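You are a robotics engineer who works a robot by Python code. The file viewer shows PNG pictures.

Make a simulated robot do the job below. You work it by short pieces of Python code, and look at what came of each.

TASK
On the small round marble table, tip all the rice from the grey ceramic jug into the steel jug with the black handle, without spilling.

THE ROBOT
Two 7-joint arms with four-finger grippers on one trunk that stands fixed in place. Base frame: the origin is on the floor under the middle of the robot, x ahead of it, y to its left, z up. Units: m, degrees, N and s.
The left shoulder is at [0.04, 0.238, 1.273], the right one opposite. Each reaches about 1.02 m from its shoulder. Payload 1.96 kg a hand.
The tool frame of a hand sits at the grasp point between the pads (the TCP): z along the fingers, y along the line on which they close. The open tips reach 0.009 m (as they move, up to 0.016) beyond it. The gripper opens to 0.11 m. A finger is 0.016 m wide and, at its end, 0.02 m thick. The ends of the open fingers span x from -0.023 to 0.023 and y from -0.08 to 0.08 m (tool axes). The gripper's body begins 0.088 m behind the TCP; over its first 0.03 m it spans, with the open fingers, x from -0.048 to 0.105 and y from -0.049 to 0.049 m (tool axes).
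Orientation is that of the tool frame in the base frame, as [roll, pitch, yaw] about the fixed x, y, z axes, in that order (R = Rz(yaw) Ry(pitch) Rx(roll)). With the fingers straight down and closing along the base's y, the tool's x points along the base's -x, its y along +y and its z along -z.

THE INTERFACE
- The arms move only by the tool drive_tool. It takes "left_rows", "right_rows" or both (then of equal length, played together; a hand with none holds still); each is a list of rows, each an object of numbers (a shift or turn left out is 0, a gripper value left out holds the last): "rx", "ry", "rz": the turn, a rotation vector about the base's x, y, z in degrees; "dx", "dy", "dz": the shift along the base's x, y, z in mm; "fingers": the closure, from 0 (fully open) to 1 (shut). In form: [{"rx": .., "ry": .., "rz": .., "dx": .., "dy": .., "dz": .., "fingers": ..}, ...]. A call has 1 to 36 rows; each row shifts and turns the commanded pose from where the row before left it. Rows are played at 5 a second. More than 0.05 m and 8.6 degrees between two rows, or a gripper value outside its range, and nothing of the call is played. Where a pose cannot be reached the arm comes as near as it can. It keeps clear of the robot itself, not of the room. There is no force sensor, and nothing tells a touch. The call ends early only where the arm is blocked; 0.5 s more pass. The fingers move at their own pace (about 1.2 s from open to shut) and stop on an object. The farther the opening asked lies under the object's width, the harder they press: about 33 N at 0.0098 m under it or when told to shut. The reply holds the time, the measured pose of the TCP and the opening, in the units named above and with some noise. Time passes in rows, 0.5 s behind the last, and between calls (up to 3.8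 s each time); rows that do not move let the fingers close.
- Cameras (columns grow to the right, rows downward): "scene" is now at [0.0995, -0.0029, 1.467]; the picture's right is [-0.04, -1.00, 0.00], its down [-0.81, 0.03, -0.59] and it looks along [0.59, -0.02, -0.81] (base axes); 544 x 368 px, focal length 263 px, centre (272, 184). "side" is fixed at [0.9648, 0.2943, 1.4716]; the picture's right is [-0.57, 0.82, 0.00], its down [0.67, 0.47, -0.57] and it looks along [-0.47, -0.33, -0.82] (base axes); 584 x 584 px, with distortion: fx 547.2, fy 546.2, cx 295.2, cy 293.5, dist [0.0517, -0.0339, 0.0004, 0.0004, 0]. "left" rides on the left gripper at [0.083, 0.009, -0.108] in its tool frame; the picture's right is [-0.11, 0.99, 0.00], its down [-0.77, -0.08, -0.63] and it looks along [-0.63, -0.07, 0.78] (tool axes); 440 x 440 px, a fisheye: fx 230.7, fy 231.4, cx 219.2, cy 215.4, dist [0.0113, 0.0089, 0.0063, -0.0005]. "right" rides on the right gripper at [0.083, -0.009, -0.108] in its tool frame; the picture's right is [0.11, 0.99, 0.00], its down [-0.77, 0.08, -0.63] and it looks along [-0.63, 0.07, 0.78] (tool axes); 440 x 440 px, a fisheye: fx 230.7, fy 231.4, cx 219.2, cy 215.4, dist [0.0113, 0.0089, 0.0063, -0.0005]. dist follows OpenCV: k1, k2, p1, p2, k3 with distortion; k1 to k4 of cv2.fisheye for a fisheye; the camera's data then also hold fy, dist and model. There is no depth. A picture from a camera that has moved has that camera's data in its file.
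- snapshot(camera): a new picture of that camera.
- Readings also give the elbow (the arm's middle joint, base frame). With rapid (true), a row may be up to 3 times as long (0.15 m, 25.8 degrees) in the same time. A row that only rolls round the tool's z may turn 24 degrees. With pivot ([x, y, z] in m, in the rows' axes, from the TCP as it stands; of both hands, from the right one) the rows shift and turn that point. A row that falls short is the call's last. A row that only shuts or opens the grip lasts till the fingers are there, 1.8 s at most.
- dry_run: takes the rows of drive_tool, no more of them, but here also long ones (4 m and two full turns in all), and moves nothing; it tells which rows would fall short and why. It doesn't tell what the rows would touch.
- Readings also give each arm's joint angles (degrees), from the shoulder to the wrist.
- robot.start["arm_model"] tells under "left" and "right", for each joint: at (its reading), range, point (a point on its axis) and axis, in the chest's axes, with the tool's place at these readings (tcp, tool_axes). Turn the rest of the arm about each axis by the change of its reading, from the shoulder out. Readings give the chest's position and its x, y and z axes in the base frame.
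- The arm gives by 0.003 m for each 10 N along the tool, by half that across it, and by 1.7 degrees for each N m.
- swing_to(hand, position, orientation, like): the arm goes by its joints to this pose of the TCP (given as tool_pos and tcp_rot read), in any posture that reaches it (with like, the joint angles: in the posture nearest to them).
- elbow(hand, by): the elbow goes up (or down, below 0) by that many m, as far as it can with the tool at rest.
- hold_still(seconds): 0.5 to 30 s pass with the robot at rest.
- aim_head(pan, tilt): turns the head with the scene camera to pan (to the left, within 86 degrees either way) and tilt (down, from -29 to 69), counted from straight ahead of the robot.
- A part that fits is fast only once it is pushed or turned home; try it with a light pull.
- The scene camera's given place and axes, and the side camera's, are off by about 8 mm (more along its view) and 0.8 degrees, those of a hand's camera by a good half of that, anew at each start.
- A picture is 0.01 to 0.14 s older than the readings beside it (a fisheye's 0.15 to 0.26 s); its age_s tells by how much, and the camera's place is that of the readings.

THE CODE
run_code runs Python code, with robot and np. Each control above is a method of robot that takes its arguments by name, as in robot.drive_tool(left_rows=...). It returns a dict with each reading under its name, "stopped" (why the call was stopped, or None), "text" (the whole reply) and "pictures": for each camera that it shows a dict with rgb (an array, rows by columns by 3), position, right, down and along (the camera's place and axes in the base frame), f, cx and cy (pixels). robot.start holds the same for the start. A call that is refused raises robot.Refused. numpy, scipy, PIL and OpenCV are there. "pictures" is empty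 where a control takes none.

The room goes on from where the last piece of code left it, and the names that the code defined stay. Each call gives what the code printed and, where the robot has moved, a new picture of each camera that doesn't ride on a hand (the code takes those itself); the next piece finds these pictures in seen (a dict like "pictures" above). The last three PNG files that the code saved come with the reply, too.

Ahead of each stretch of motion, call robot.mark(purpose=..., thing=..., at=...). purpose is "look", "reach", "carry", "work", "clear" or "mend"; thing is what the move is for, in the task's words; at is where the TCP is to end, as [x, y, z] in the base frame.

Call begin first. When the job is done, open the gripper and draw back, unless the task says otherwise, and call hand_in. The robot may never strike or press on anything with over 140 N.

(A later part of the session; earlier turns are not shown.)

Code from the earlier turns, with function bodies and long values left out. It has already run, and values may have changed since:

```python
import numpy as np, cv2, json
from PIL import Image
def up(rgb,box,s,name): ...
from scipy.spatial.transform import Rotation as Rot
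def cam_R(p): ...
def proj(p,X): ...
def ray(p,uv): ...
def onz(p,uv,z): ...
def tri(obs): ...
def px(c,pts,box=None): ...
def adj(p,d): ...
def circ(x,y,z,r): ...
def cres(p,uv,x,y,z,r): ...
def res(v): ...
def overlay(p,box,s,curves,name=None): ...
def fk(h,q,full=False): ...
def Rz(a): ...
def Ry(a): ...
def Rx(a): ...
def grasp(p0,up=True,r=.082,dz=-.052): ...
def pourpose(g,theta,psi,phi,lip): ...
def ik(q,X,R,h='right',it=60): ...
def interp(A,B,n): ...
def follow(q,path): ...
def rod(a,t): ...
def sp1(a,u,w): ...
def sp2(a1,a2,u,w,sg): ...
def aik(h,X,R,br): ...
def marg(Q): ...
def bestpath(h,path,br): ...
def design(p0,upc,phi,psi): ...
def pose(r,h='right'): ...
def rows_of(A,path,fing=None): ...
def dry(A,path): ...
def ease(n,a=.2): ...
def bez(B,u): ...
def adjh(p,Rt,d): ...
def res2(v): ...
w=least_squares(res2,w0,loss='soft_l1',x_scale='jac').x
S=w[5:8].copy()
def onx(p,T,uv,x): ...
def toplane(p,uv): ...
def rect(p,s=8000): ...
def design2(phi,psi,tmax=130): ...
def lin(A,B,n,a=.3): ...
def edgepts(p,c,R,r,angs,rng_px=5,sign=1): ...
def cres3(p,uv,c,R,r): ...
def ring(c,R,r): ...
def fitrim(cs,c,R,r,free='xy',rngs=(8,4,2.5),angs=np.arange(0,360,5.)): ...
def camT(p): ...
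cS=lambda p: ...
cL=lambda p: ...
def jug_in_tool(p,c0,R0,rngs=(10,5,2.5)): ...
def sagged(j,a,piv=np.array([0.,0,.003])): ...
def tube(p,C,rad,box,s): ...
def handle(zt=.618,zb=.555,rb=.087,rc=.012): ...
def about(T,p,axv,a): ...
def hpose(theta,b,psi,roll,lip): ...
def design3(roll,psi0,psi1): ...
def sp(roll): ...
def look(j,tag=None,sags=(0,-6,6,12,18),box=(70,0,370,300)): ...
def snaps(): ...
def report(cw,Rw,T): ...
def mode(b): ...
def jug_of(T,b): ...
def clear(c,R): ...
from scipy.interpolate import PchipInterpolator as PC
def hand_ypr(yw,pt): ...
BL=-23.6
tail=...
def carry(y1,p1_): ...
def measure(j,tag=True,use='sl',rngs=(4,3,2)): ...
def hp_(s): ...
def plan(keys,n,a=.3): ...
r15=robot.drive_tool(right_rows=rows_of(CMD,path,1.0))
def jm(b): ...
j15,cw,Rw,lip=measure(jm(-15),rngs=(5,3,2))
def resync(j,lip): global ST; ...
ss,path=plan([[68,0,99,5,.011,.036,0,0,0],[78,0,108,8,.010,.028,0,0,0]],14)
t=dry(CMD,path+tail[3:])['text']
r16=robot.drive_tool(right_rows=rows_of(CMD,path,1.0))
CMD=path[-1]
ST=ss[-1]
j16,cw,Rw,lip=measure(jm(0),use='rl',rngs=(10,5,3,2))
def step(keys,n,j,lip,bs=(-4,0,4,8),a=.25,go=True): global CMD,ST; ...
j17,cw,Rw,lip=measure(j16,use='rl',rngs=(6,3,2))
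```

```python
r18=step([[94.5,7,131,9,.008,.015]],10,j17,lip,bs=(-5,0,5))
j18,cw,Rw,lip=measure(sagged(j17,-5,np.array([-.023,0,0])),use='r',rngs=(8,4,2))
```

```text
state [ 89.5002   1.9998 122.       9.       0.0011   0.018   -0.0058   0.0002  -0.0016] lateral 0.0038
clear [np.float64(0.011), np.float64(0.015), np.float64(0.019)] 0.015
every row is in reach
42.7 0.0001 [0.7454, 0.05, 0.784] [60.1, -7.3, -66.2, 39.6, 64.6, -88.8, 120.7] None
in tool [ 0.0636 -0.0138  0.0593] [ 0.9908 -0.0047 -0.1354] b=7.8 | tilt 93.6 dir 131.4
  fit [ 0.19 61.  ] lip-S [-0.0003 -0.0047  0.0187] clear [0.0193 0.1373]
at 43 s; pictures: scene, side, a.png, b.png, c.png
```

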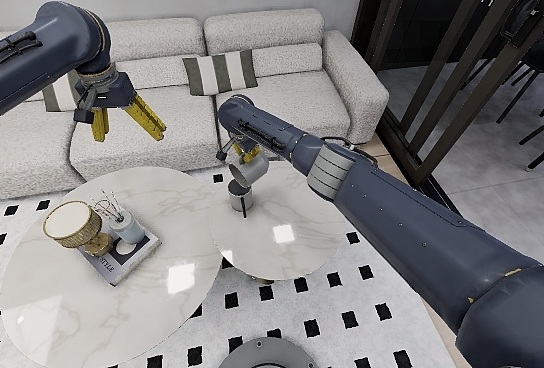

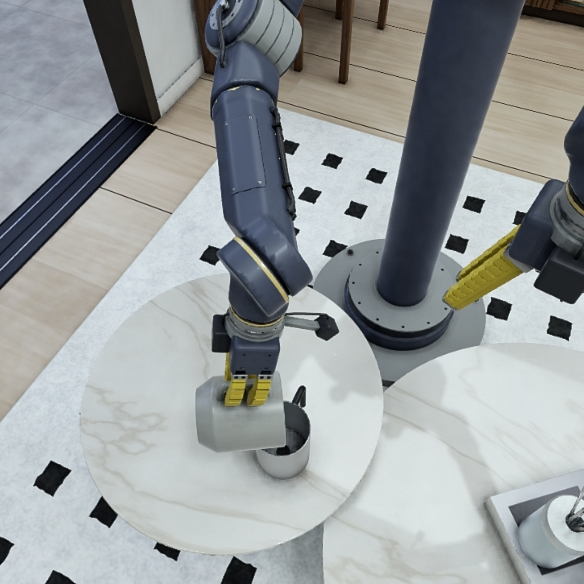

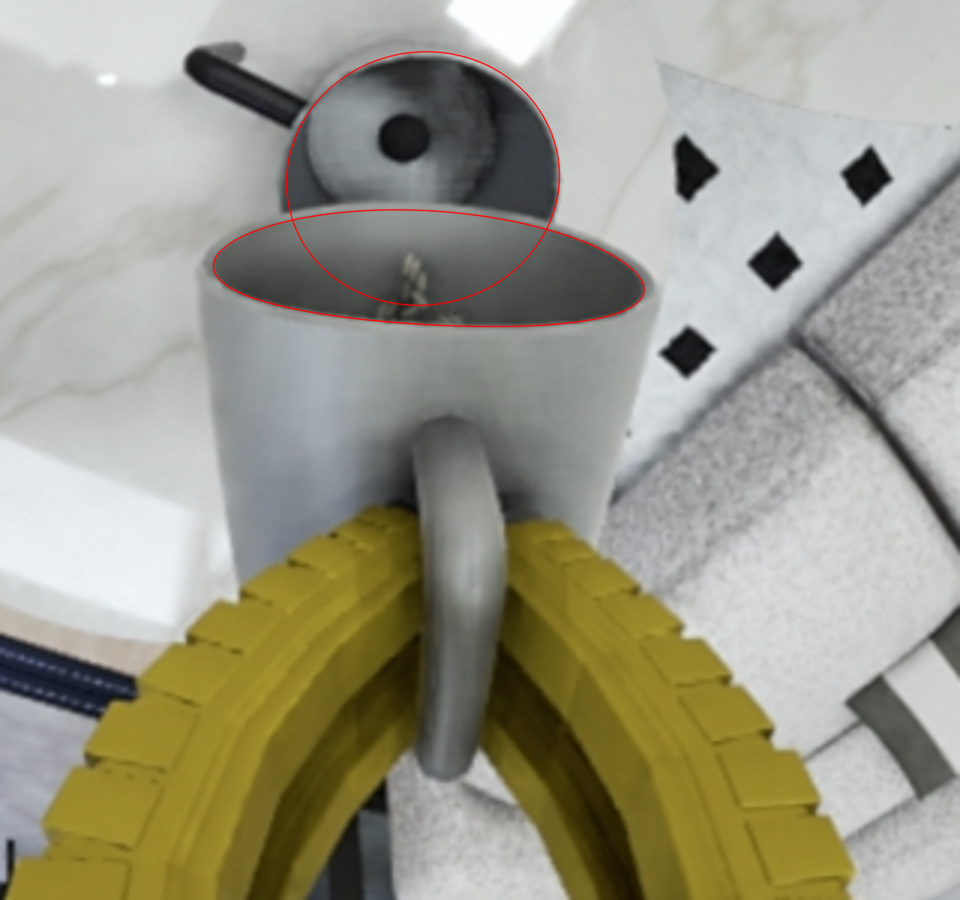

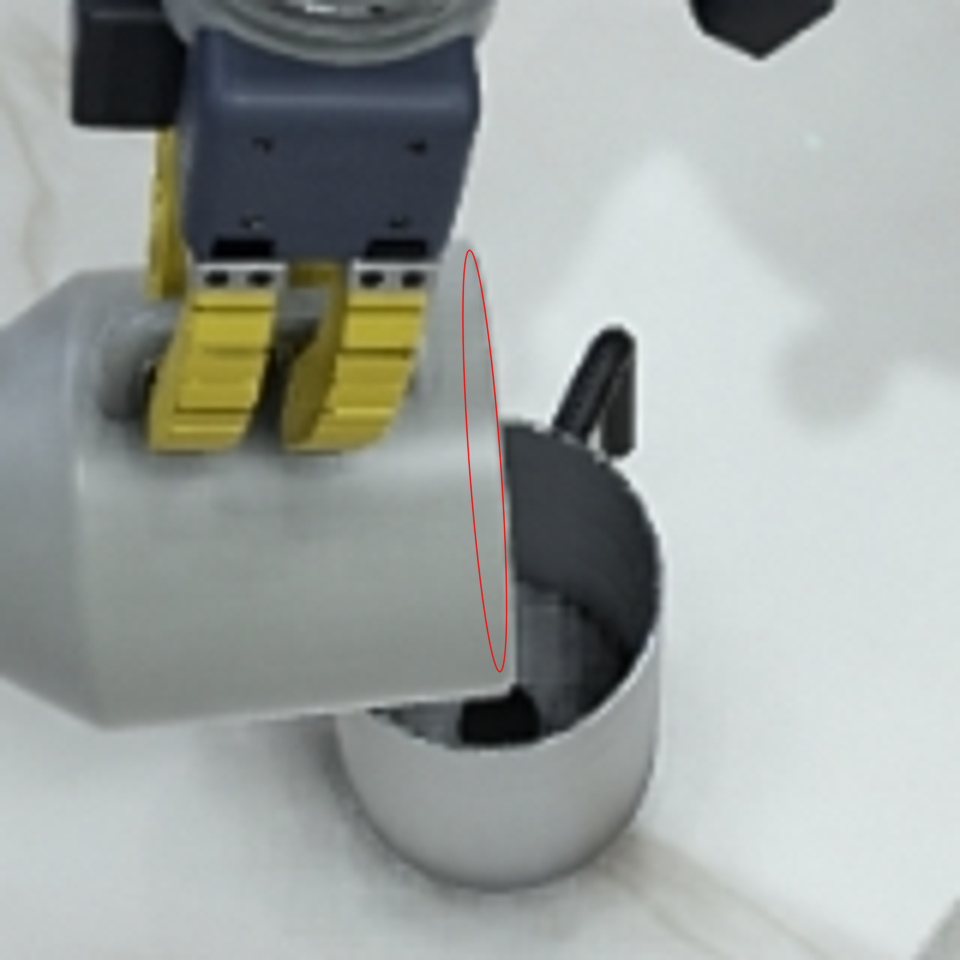

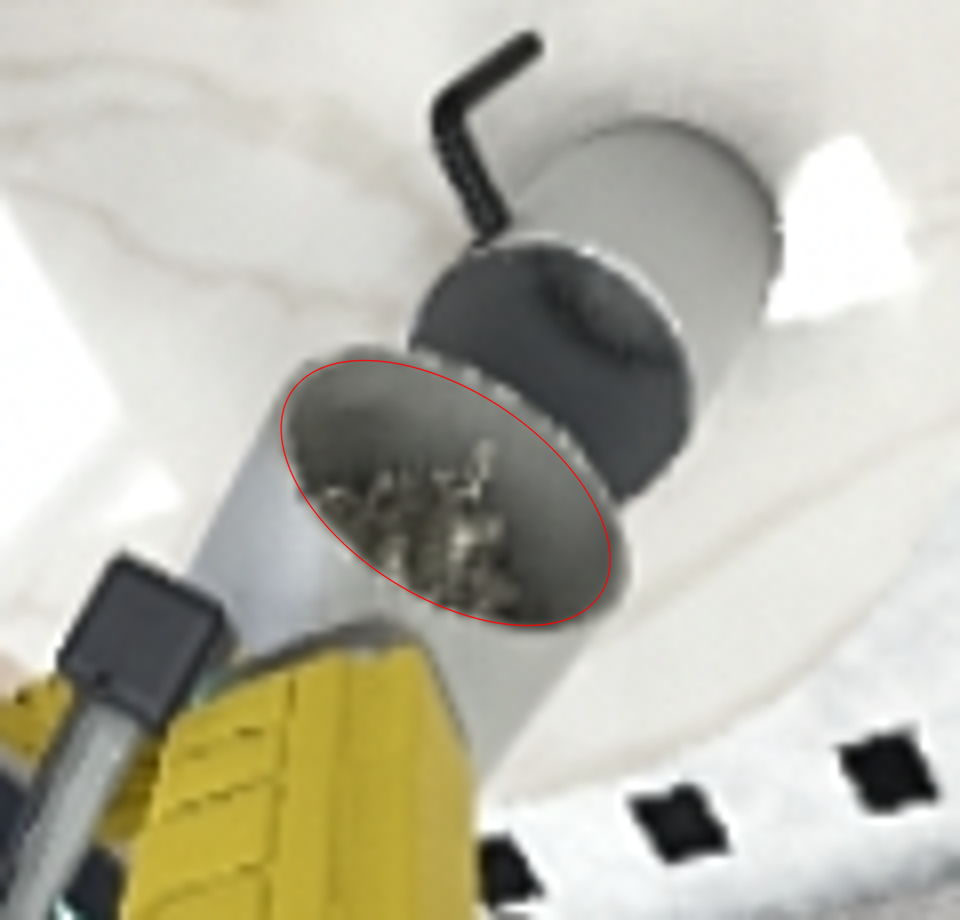

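```python
def relS(lip):
    cr=measure.c[2]; d0=ST[2]
    try:
        o=fitrim([cr],S,np.eye(3),.0435,'xy',(4,2),angs=d0+np.arange(-95,96,5.))
        print('  steel seen off by',(o[0]-S)[:2].round(4),np.round(o[3:],2))
        if o[4]>12 and np.linalg.norm(o[0]-S)<.007: lip=lip-(o[0]-S)
    except Exception as e: print('  no steel fit')
    print('  lip back/left/up',(Rz(-d0)@(lip-S)*[-1,1,1]).round(4)); return lip
lip=relS(lip)
r19=step([[98,14.5,139,9,.010,.013]],11,j18,lip,bs=(-6,0,5))
j19,cw,Rw,lip=measure(sagged(j18,-6,np.array([-.023,0,0])),use='r',rngs=(8,4,2)); lip=relS(lip)
```

```text
steel seen off by [-0.0005 -0.0018] [ 0.45 34.  ]
  lip back/left/up [0.0023 0.0017 0.0187]
state [ 93.7205   7.7795 131.       9.       0.0023   0.0187  -0.0004  -0.0011  -0.0044] lateral 0.0017
clear [np.float64(0.006), np.float64(0.012), np.float64(0.016)] 0.012
every row is in reach
45.3 0.0001 [0.7527, 0.0565, 0.7786] [59.3, -8.4, -72.2, 41.2, 55.4, -86.0, 119.8] None
in tool [ 0.0712 -0.0174  0.0454] [ 0.958  -0.1084 -0.2654] b=15.5 | tilt 97.9 dir 145.4
  fit [ 0.17 58.  ] lip-S [ 0.0052 -0.0087  0.0148] clear [0.0177 0.1333]
  steel seen off by [ 0.0006 -0.    ] [ 0.85 21.  ]
  lip back/left/up [0.0091 0.0035 0.0148]
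at 45 s; pictures: scene, side, a.png, b.png, c.png
```

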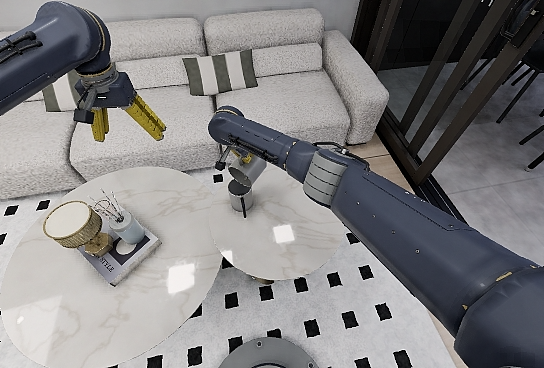

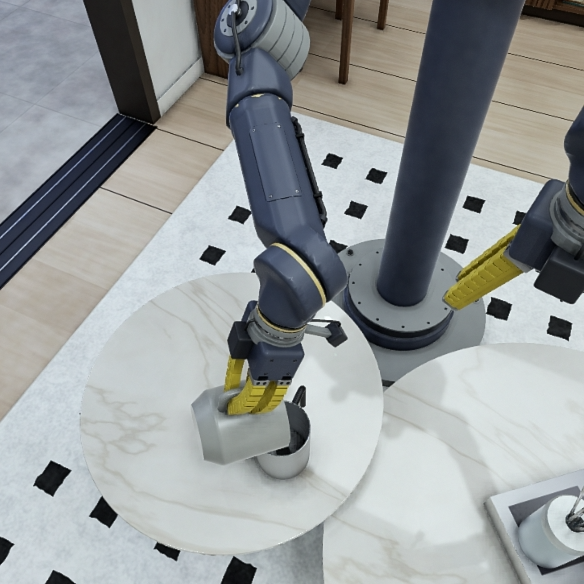

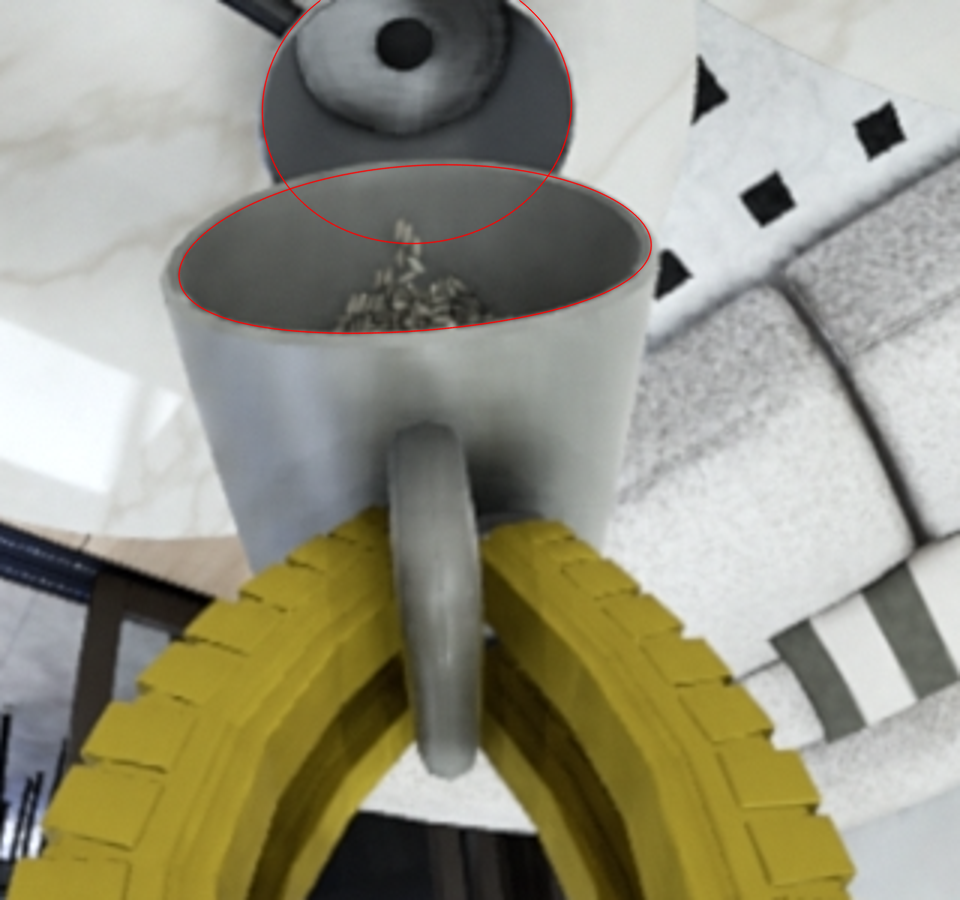

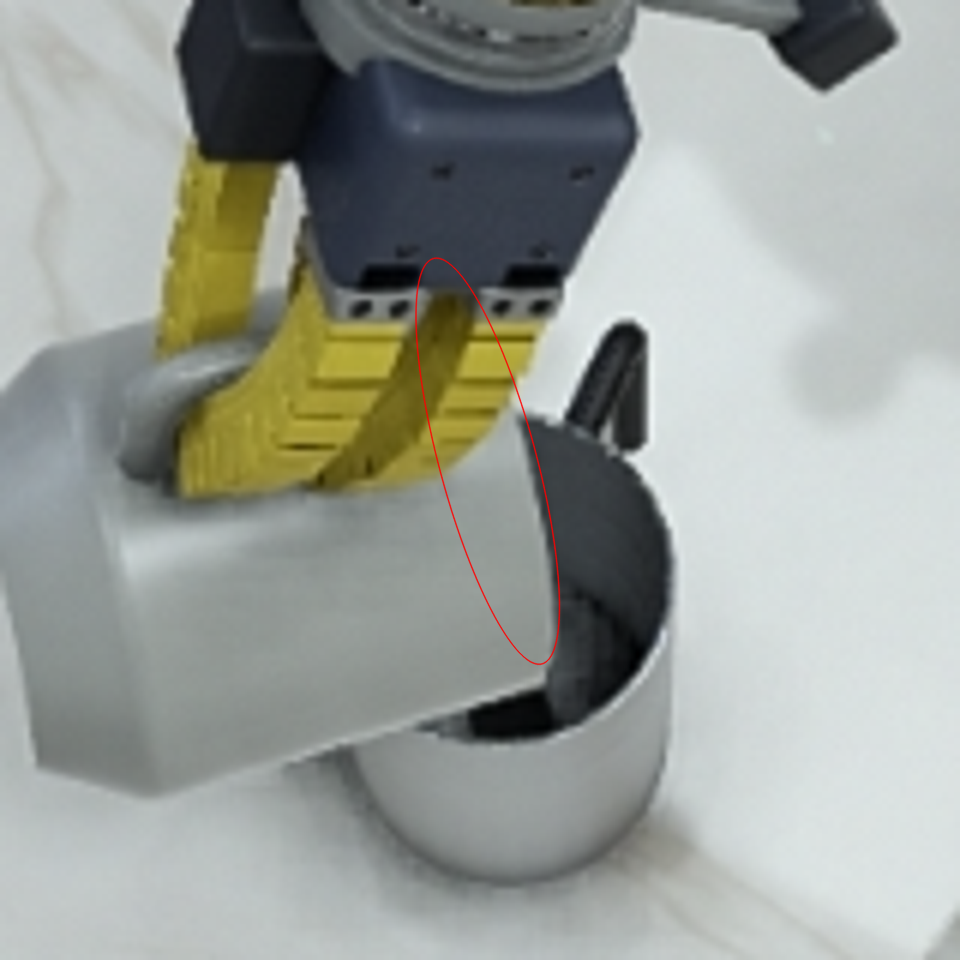

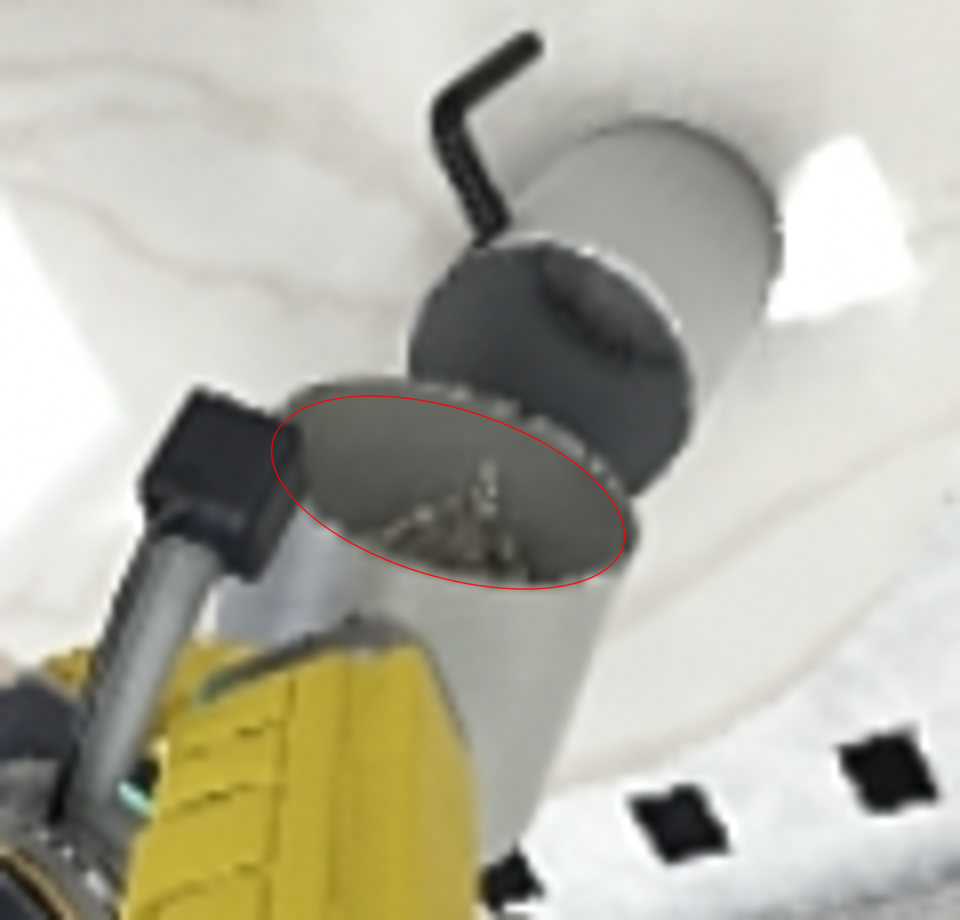

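```python
r20=step([[101.5,21.5,144,8,.010,.010]],11,j19,lip,bs=(-6,0,3))
j20,cw,Rw,lip=measure(sagged(j19,-6,np.array([-.023,0,0])),use='r',rngs=(10,5,2)); lip=relS(lip)
```

```text
state [ 97.0133  15.4867 139.       9.       0.0091   0.0148  -0.0003   0.0011  -0.0051] lateral 0.0035
clear [np.float64(0.0), np.float64(0.01), np.float64(0.012)] 0.01
every row is in reach
47.8 0.0001 [0.7478, 0.0682, 0.7752] [58.0, -9.8, -77.8, 43.1, 46.4, -86.2, 123.7] None
in tool [ 0.0734 -0.0177  0.0404] [ 0.9501 -0.1118 -0.2911] b=17.0 | tilt 106.6 dir 149.9
  fit [ 0.16 58.  ] lip-S [ 0.0135 -0.0084  0.0078] clear [0.0138 0.1264]
  steel seen off by [ 0.0006 -0.0011] [0.08 9.  ]
  lip back/left/up [ 0.0159 -0.0011  0.0078]
at 48 s; pictures: scene, side, a.png, b.png, c.png
```

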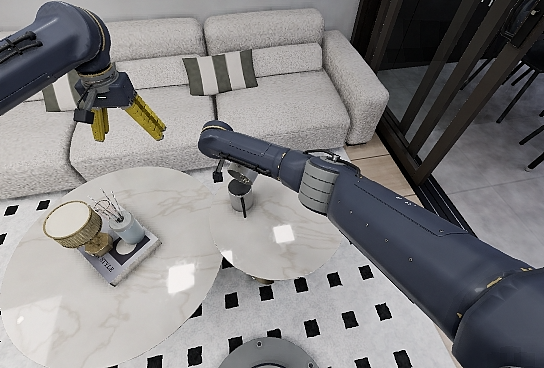

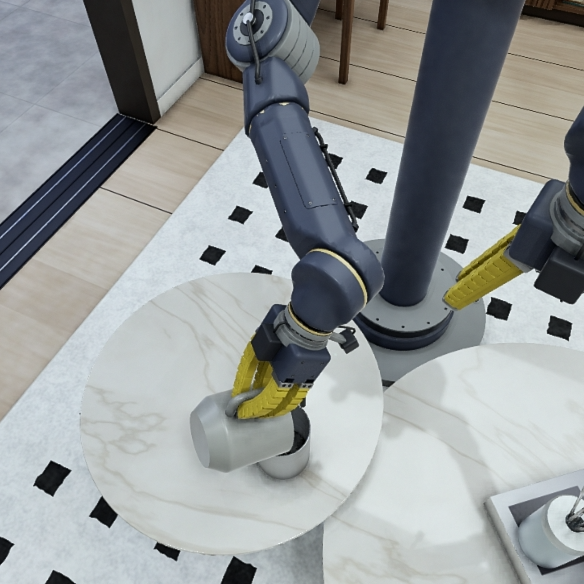

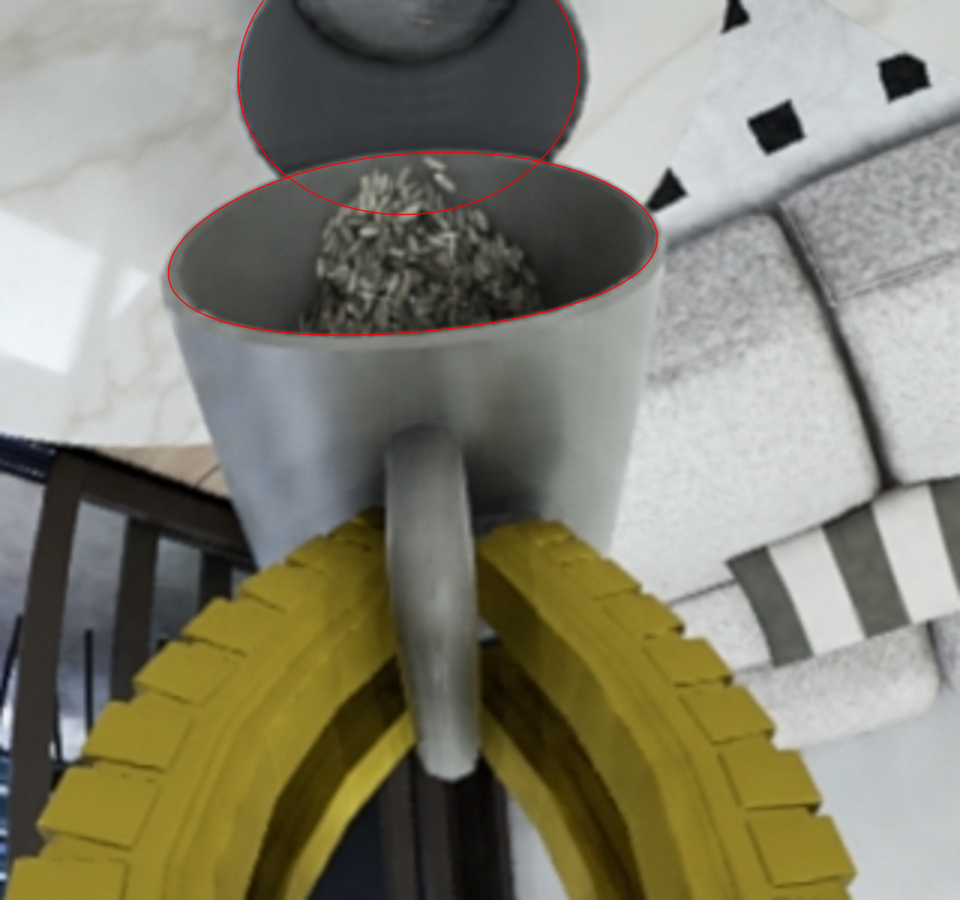

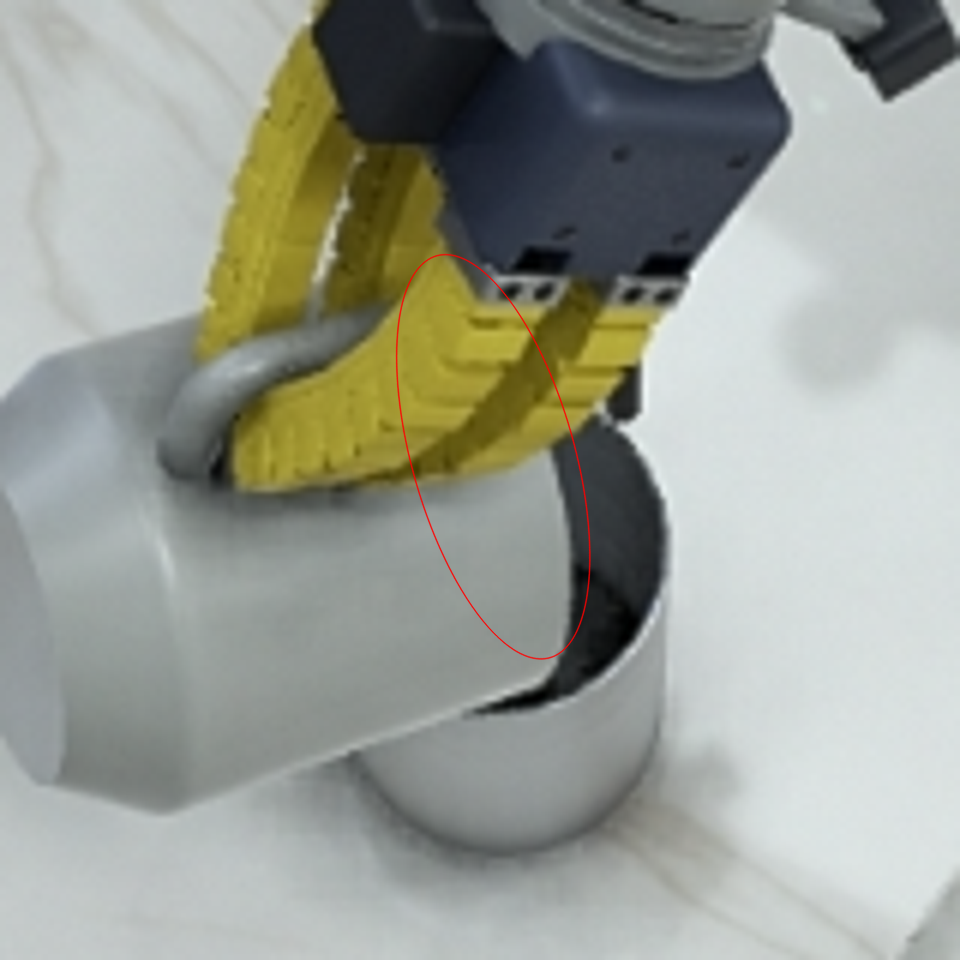

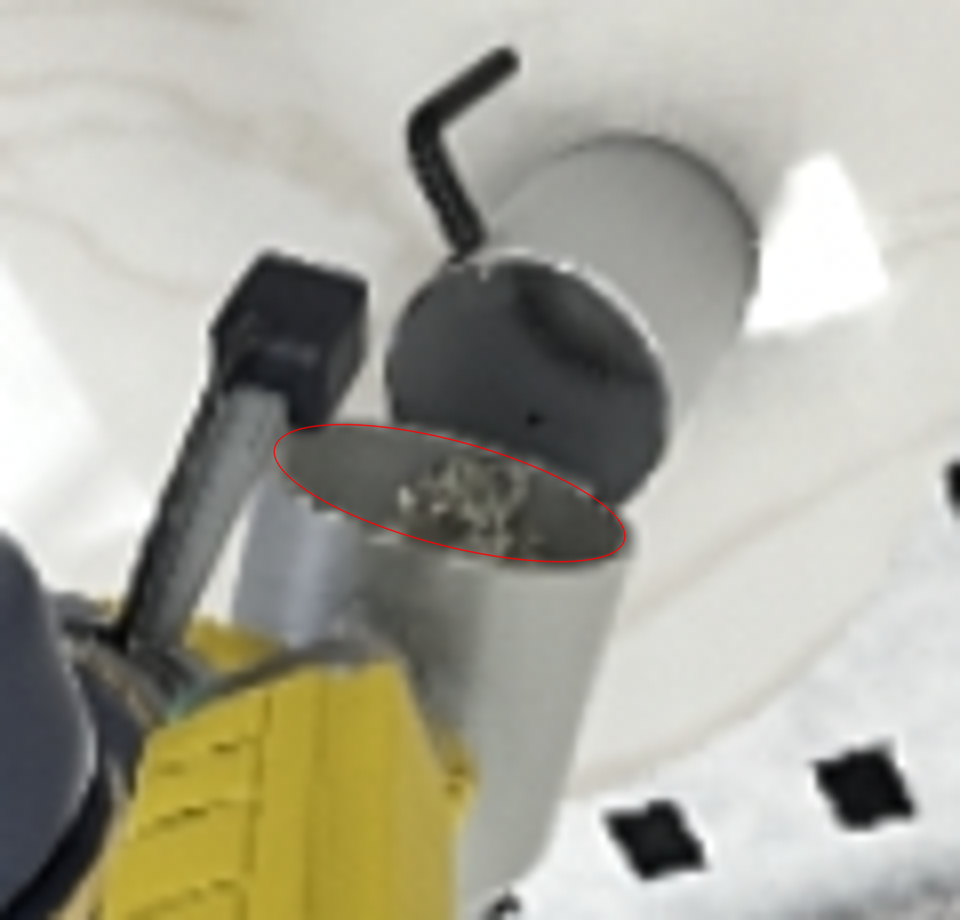

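```python
j20b,cw,Rw,lip=measure(j20,use='r',rngs=(4,2)); lip=relS(lip); print(measure.c[3][0],CMD[0],Rot.from_matrix(measure.c[3][1]@CMD[1].T).as_rotvec(degrees=True))
cs,cl,cr,T=measure.c
cv=[ring(cw,Rw,.055),ring(cw-Rw[:,2]*.092,Rw,.055),ring(cw-Rw[:,2]*.12,Rw,.040),circ(*S,.0444)]
overlay(cs,(175,360,335,500),6,cv,'b.png'); overlay(cr,(60,0,380,200),3,[circ(*S,.0444),lip[None]],'a.png')
csn=adj(robot.snapshot(camera='scene')['pictures']['scene'],w[20:26]); overlay(csn,(205,140,285,220),10,[ring(cw,Rw,.053),circ(*S,.0444)],'c.png');
```

```text
in tool [ 0.0734 -0.0177  0.0404] [ 0.9501 -0.1114 -0.2913] b=17.0 | tilt 106.6 dir 149.9
  fit [ 0.17 57.  ] lip-S [ 0.0135 -0.0085  0.0078] clear [0.0138 0.1263]
  steel seen off by [ 0.0008 -0.0013] [0.13 8.  ]
  lip back/left/up [ 0.0159 -0.001   0.0078]
[0.7489 0.07   0.774 ] [0.7483 0.0692 0.7753] [ 0.3092 -0.0117 -0.0077]
at 49 s; pictures: b.png, a.png, c.png
```

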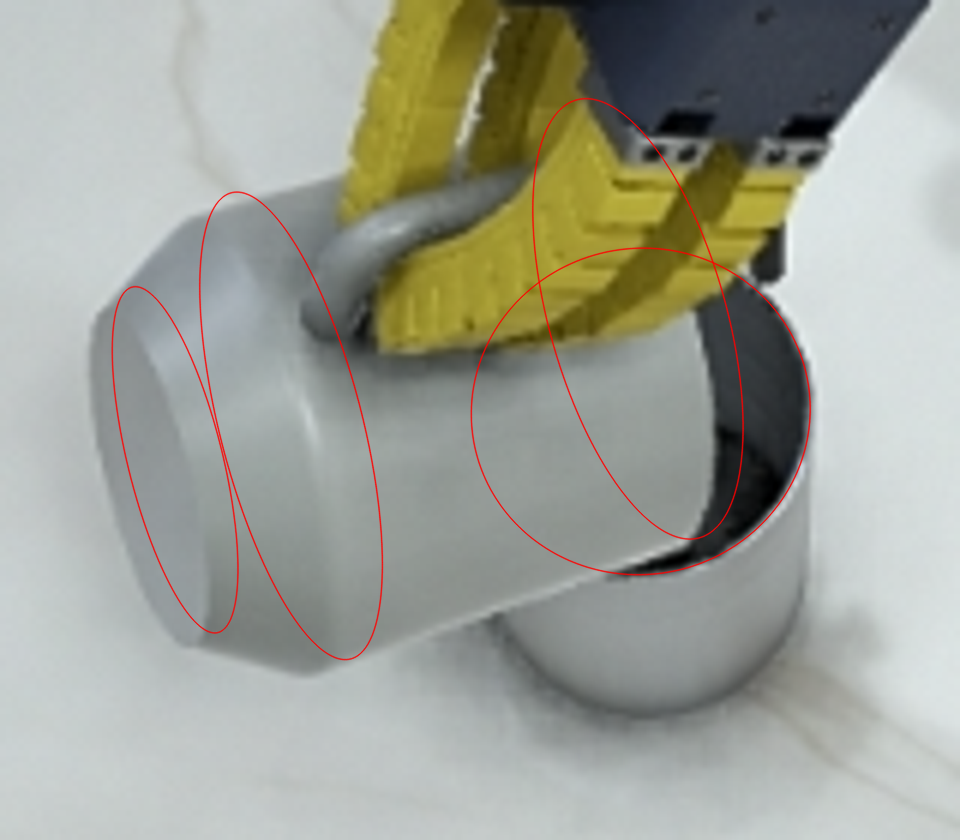

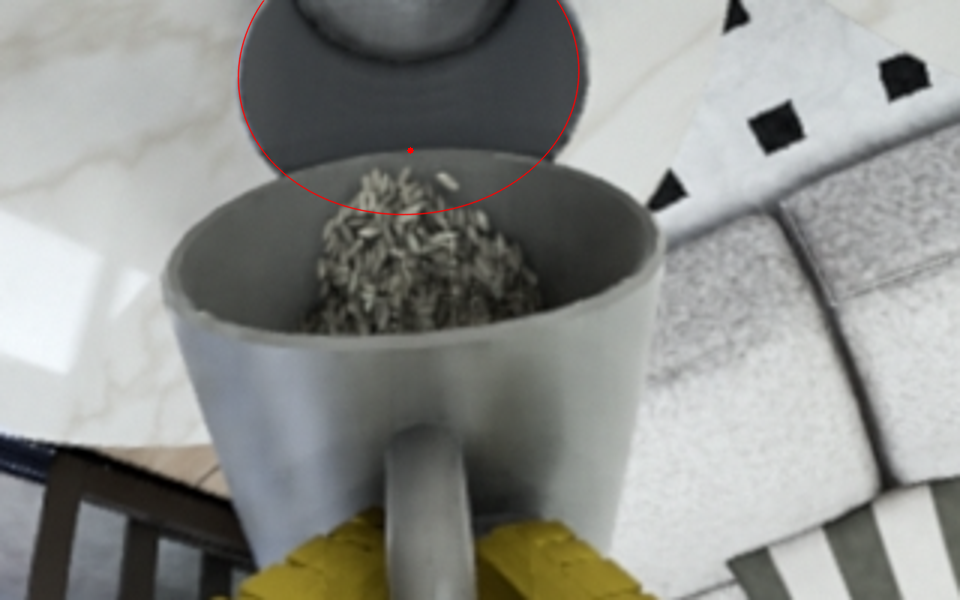

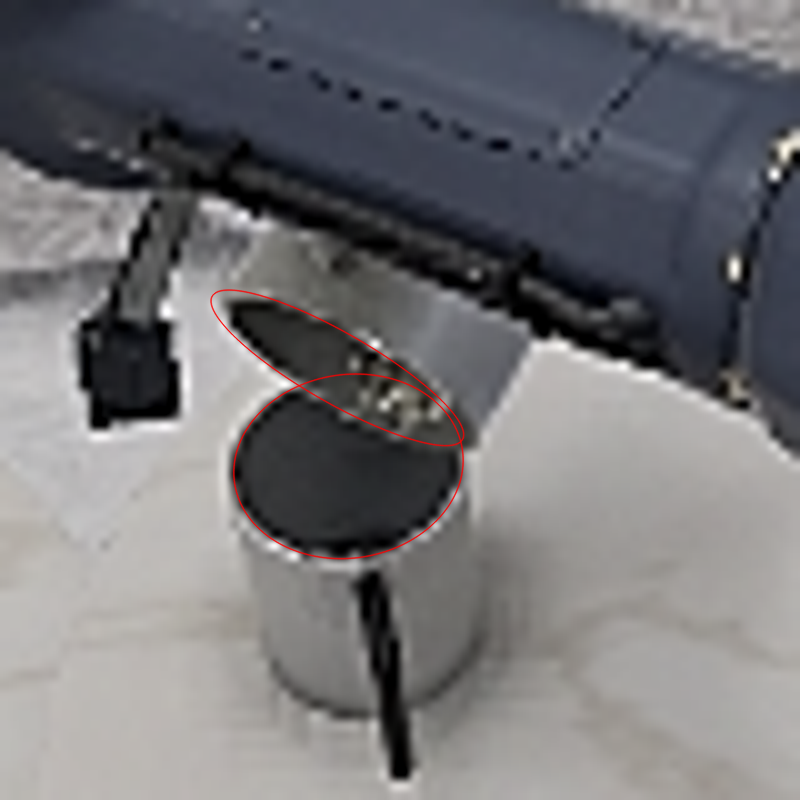

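```python
r21=step([[107.5,17,144.5,8,.005,.009],[115.5,17,147,8,.005,.009]],26,j20b,lip,bs=(-3,0,7),a=.15)
j21,cw,Rw,lip=measure(j20b,use='r',rngs=(8,4,2)); lip=relS(lip)
cs,cl,cr,T=measure.c
overlay(cs,(175,360,335,500),6,[ring(cw,Rw,.055),circ(*S,.0444)],'b.png'); overlay(cr,(60,0,380,200),3,[circ(*S,.0444),lip[None]],'a.png')
csn=adj(robot.snapshot(camera='scene')['pictures']['scene'],w[20:26]); overlay(csn,(205,150,285,230),10,[],'c.png');
```

```text
state [105.9574  17.0426 144.       8.       0.0159   0.0078   0.0061   0.0009  -0.0064] lateral -0.001
clear [np.float64(0.006), np.float64(0.008), np.float64(0.011)] 0.005
every row is in reach
54.0 0.0001 [0.7197, 0.089, 0.7768] [55.5, -9.1, -83.8, 51.9, 39.3, -92.7, 132.5] None
in tool [ 0.0742 -0.0173  0.0392] [ 0.945  -0.1188 -0.3046] b=17.9 | tilt 115.4 dir 154.7
  fit [ 0.15 56.  ] lip-S [ 0.0014 -0.0008  0.0086] clear [0.0205 0.1273]
  steel seen off by [0.0007 0.    ] [ 0.6 18. ]
  lip back/left/up [0.0011 0.0003 0.0086]
at 56 s; pictures: scene, side, b.png, a.png, c.png
```

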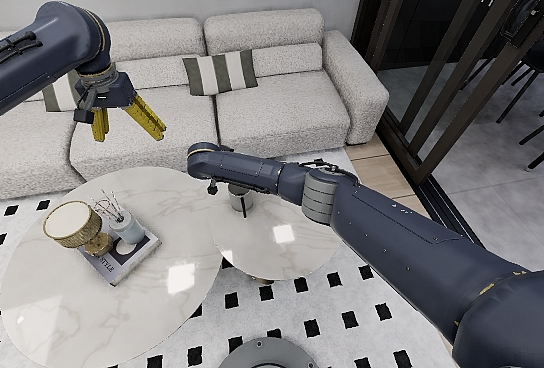

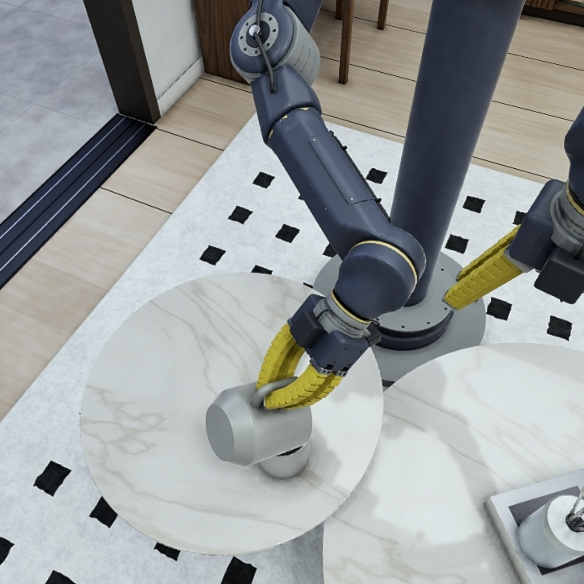

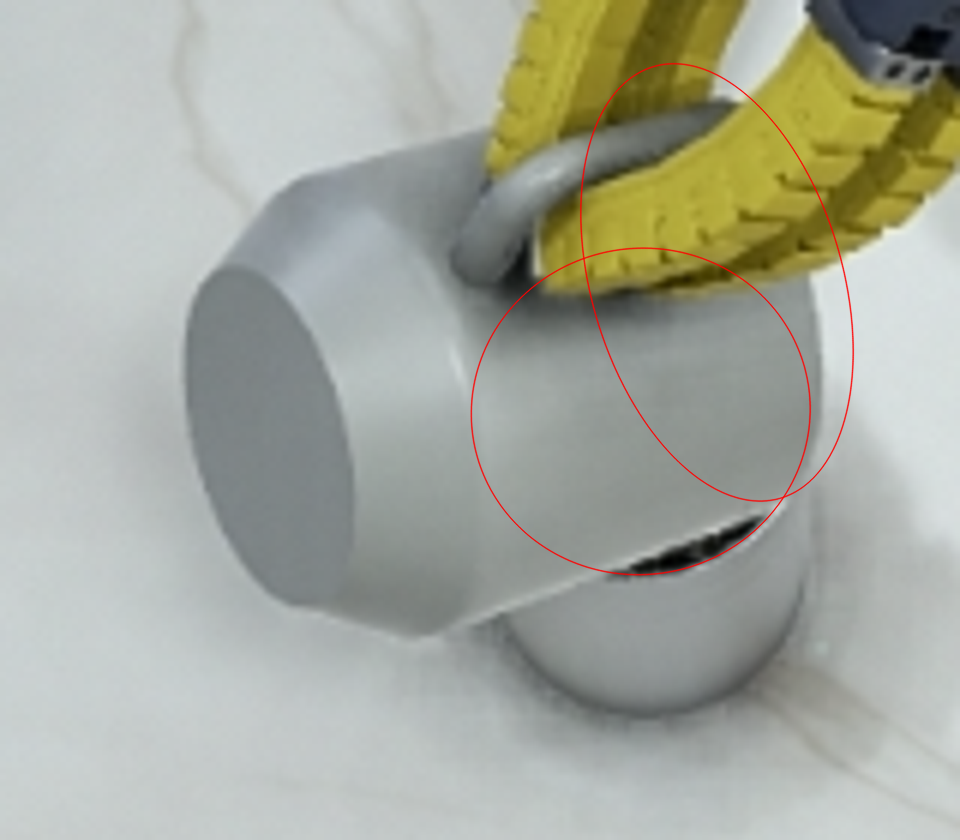

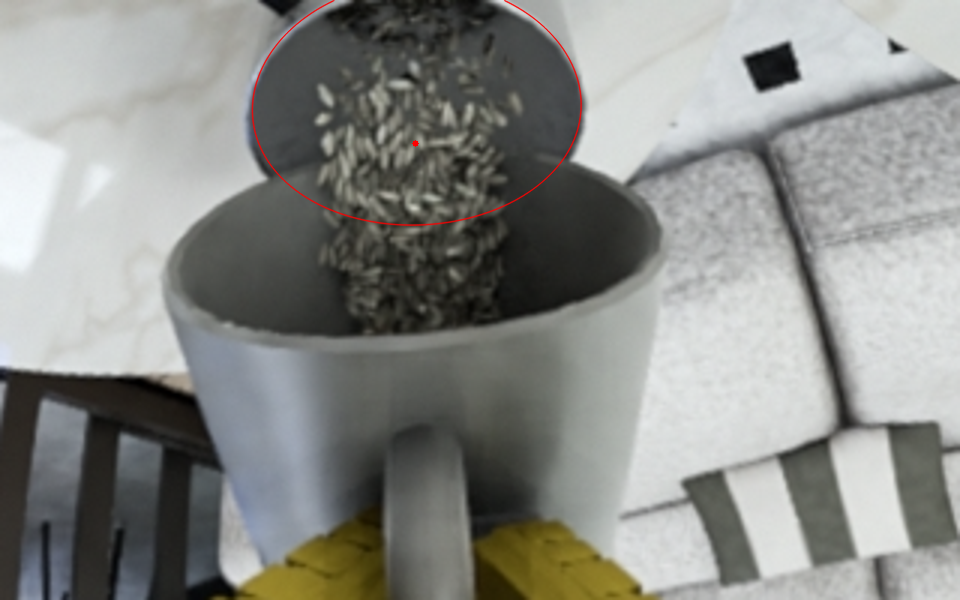

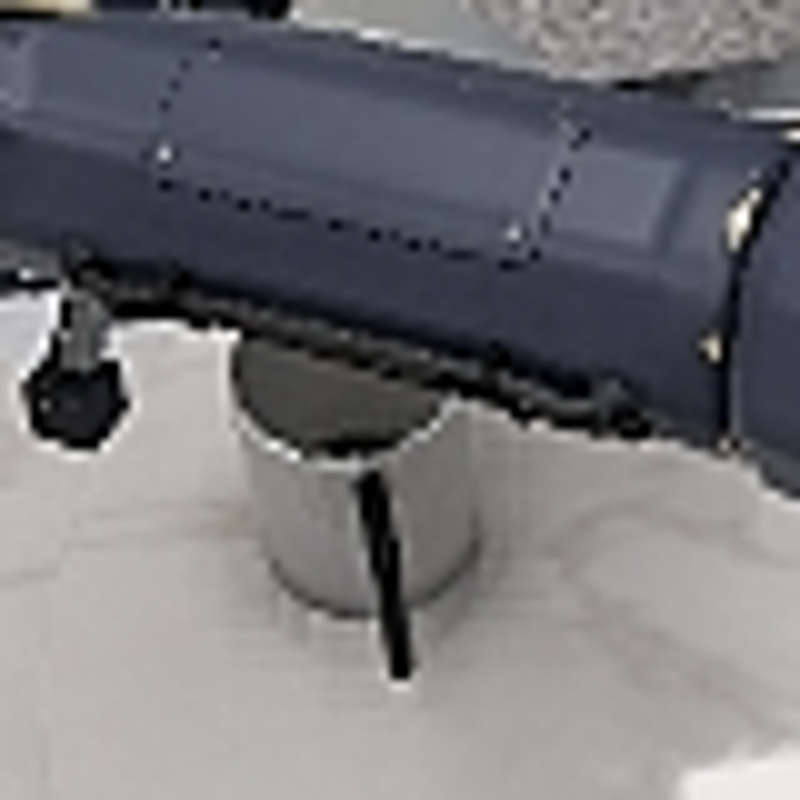

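```python
pa_=robot.snapshot(camera='right')['pictures']['right']
r22=step([[121,17.9,150,8,.004,.006],[131,17.9,155,8,.006,.005]],24,j21,lip,bs=(-3,0,7),a=.15)
j22,cw,Rw,lip=measure(j21,use='r',rngs=(8,4,2)); lip=relS(lip)
cs,cl,cr,T=measure.c
Image.fromarray(np.vstack([overlay(pa_,(60,0,380,150),3,[]),overlay(cr,(60,0,380,180),3,[])])).save('a.png'); overlay(cs,(175,340,365,510),5,[],'b.png');
```

```text
state [114.6349  17.8651 147.       8.       0.0011   0.0086   0.0068  -0.0006  -0.0058] lateral 0.0003
clear [np.float64(0.0), np.float64(0.0), np.float64(0.0)] 0.0
every row is in reach
61.2 0.0001 [0.6893, 0.1031, 0.7678] [51.8, -8.6, -93.9, 57.3, 24.3, -96.3, 140.7] None
in tool [ 0.0745 -0.0173  0.0433] [ 0.9346 -0.1176 -0.3358] b=19.8 | tilt 129.6 dir 164.0
  fit [ 0.34 62.  ] lip-S [ 0.0074 -0.0004 -0.0003] clear [0.     0.1187]
  steel seen off by [ 0.0023 -0.0006] [ 0.43 32.  ]
  lip back/left/up [ 0.0045 -0.0024 -0.0003]
at 61 s; pictures: scene, side, c.png, a.png, b.png
```

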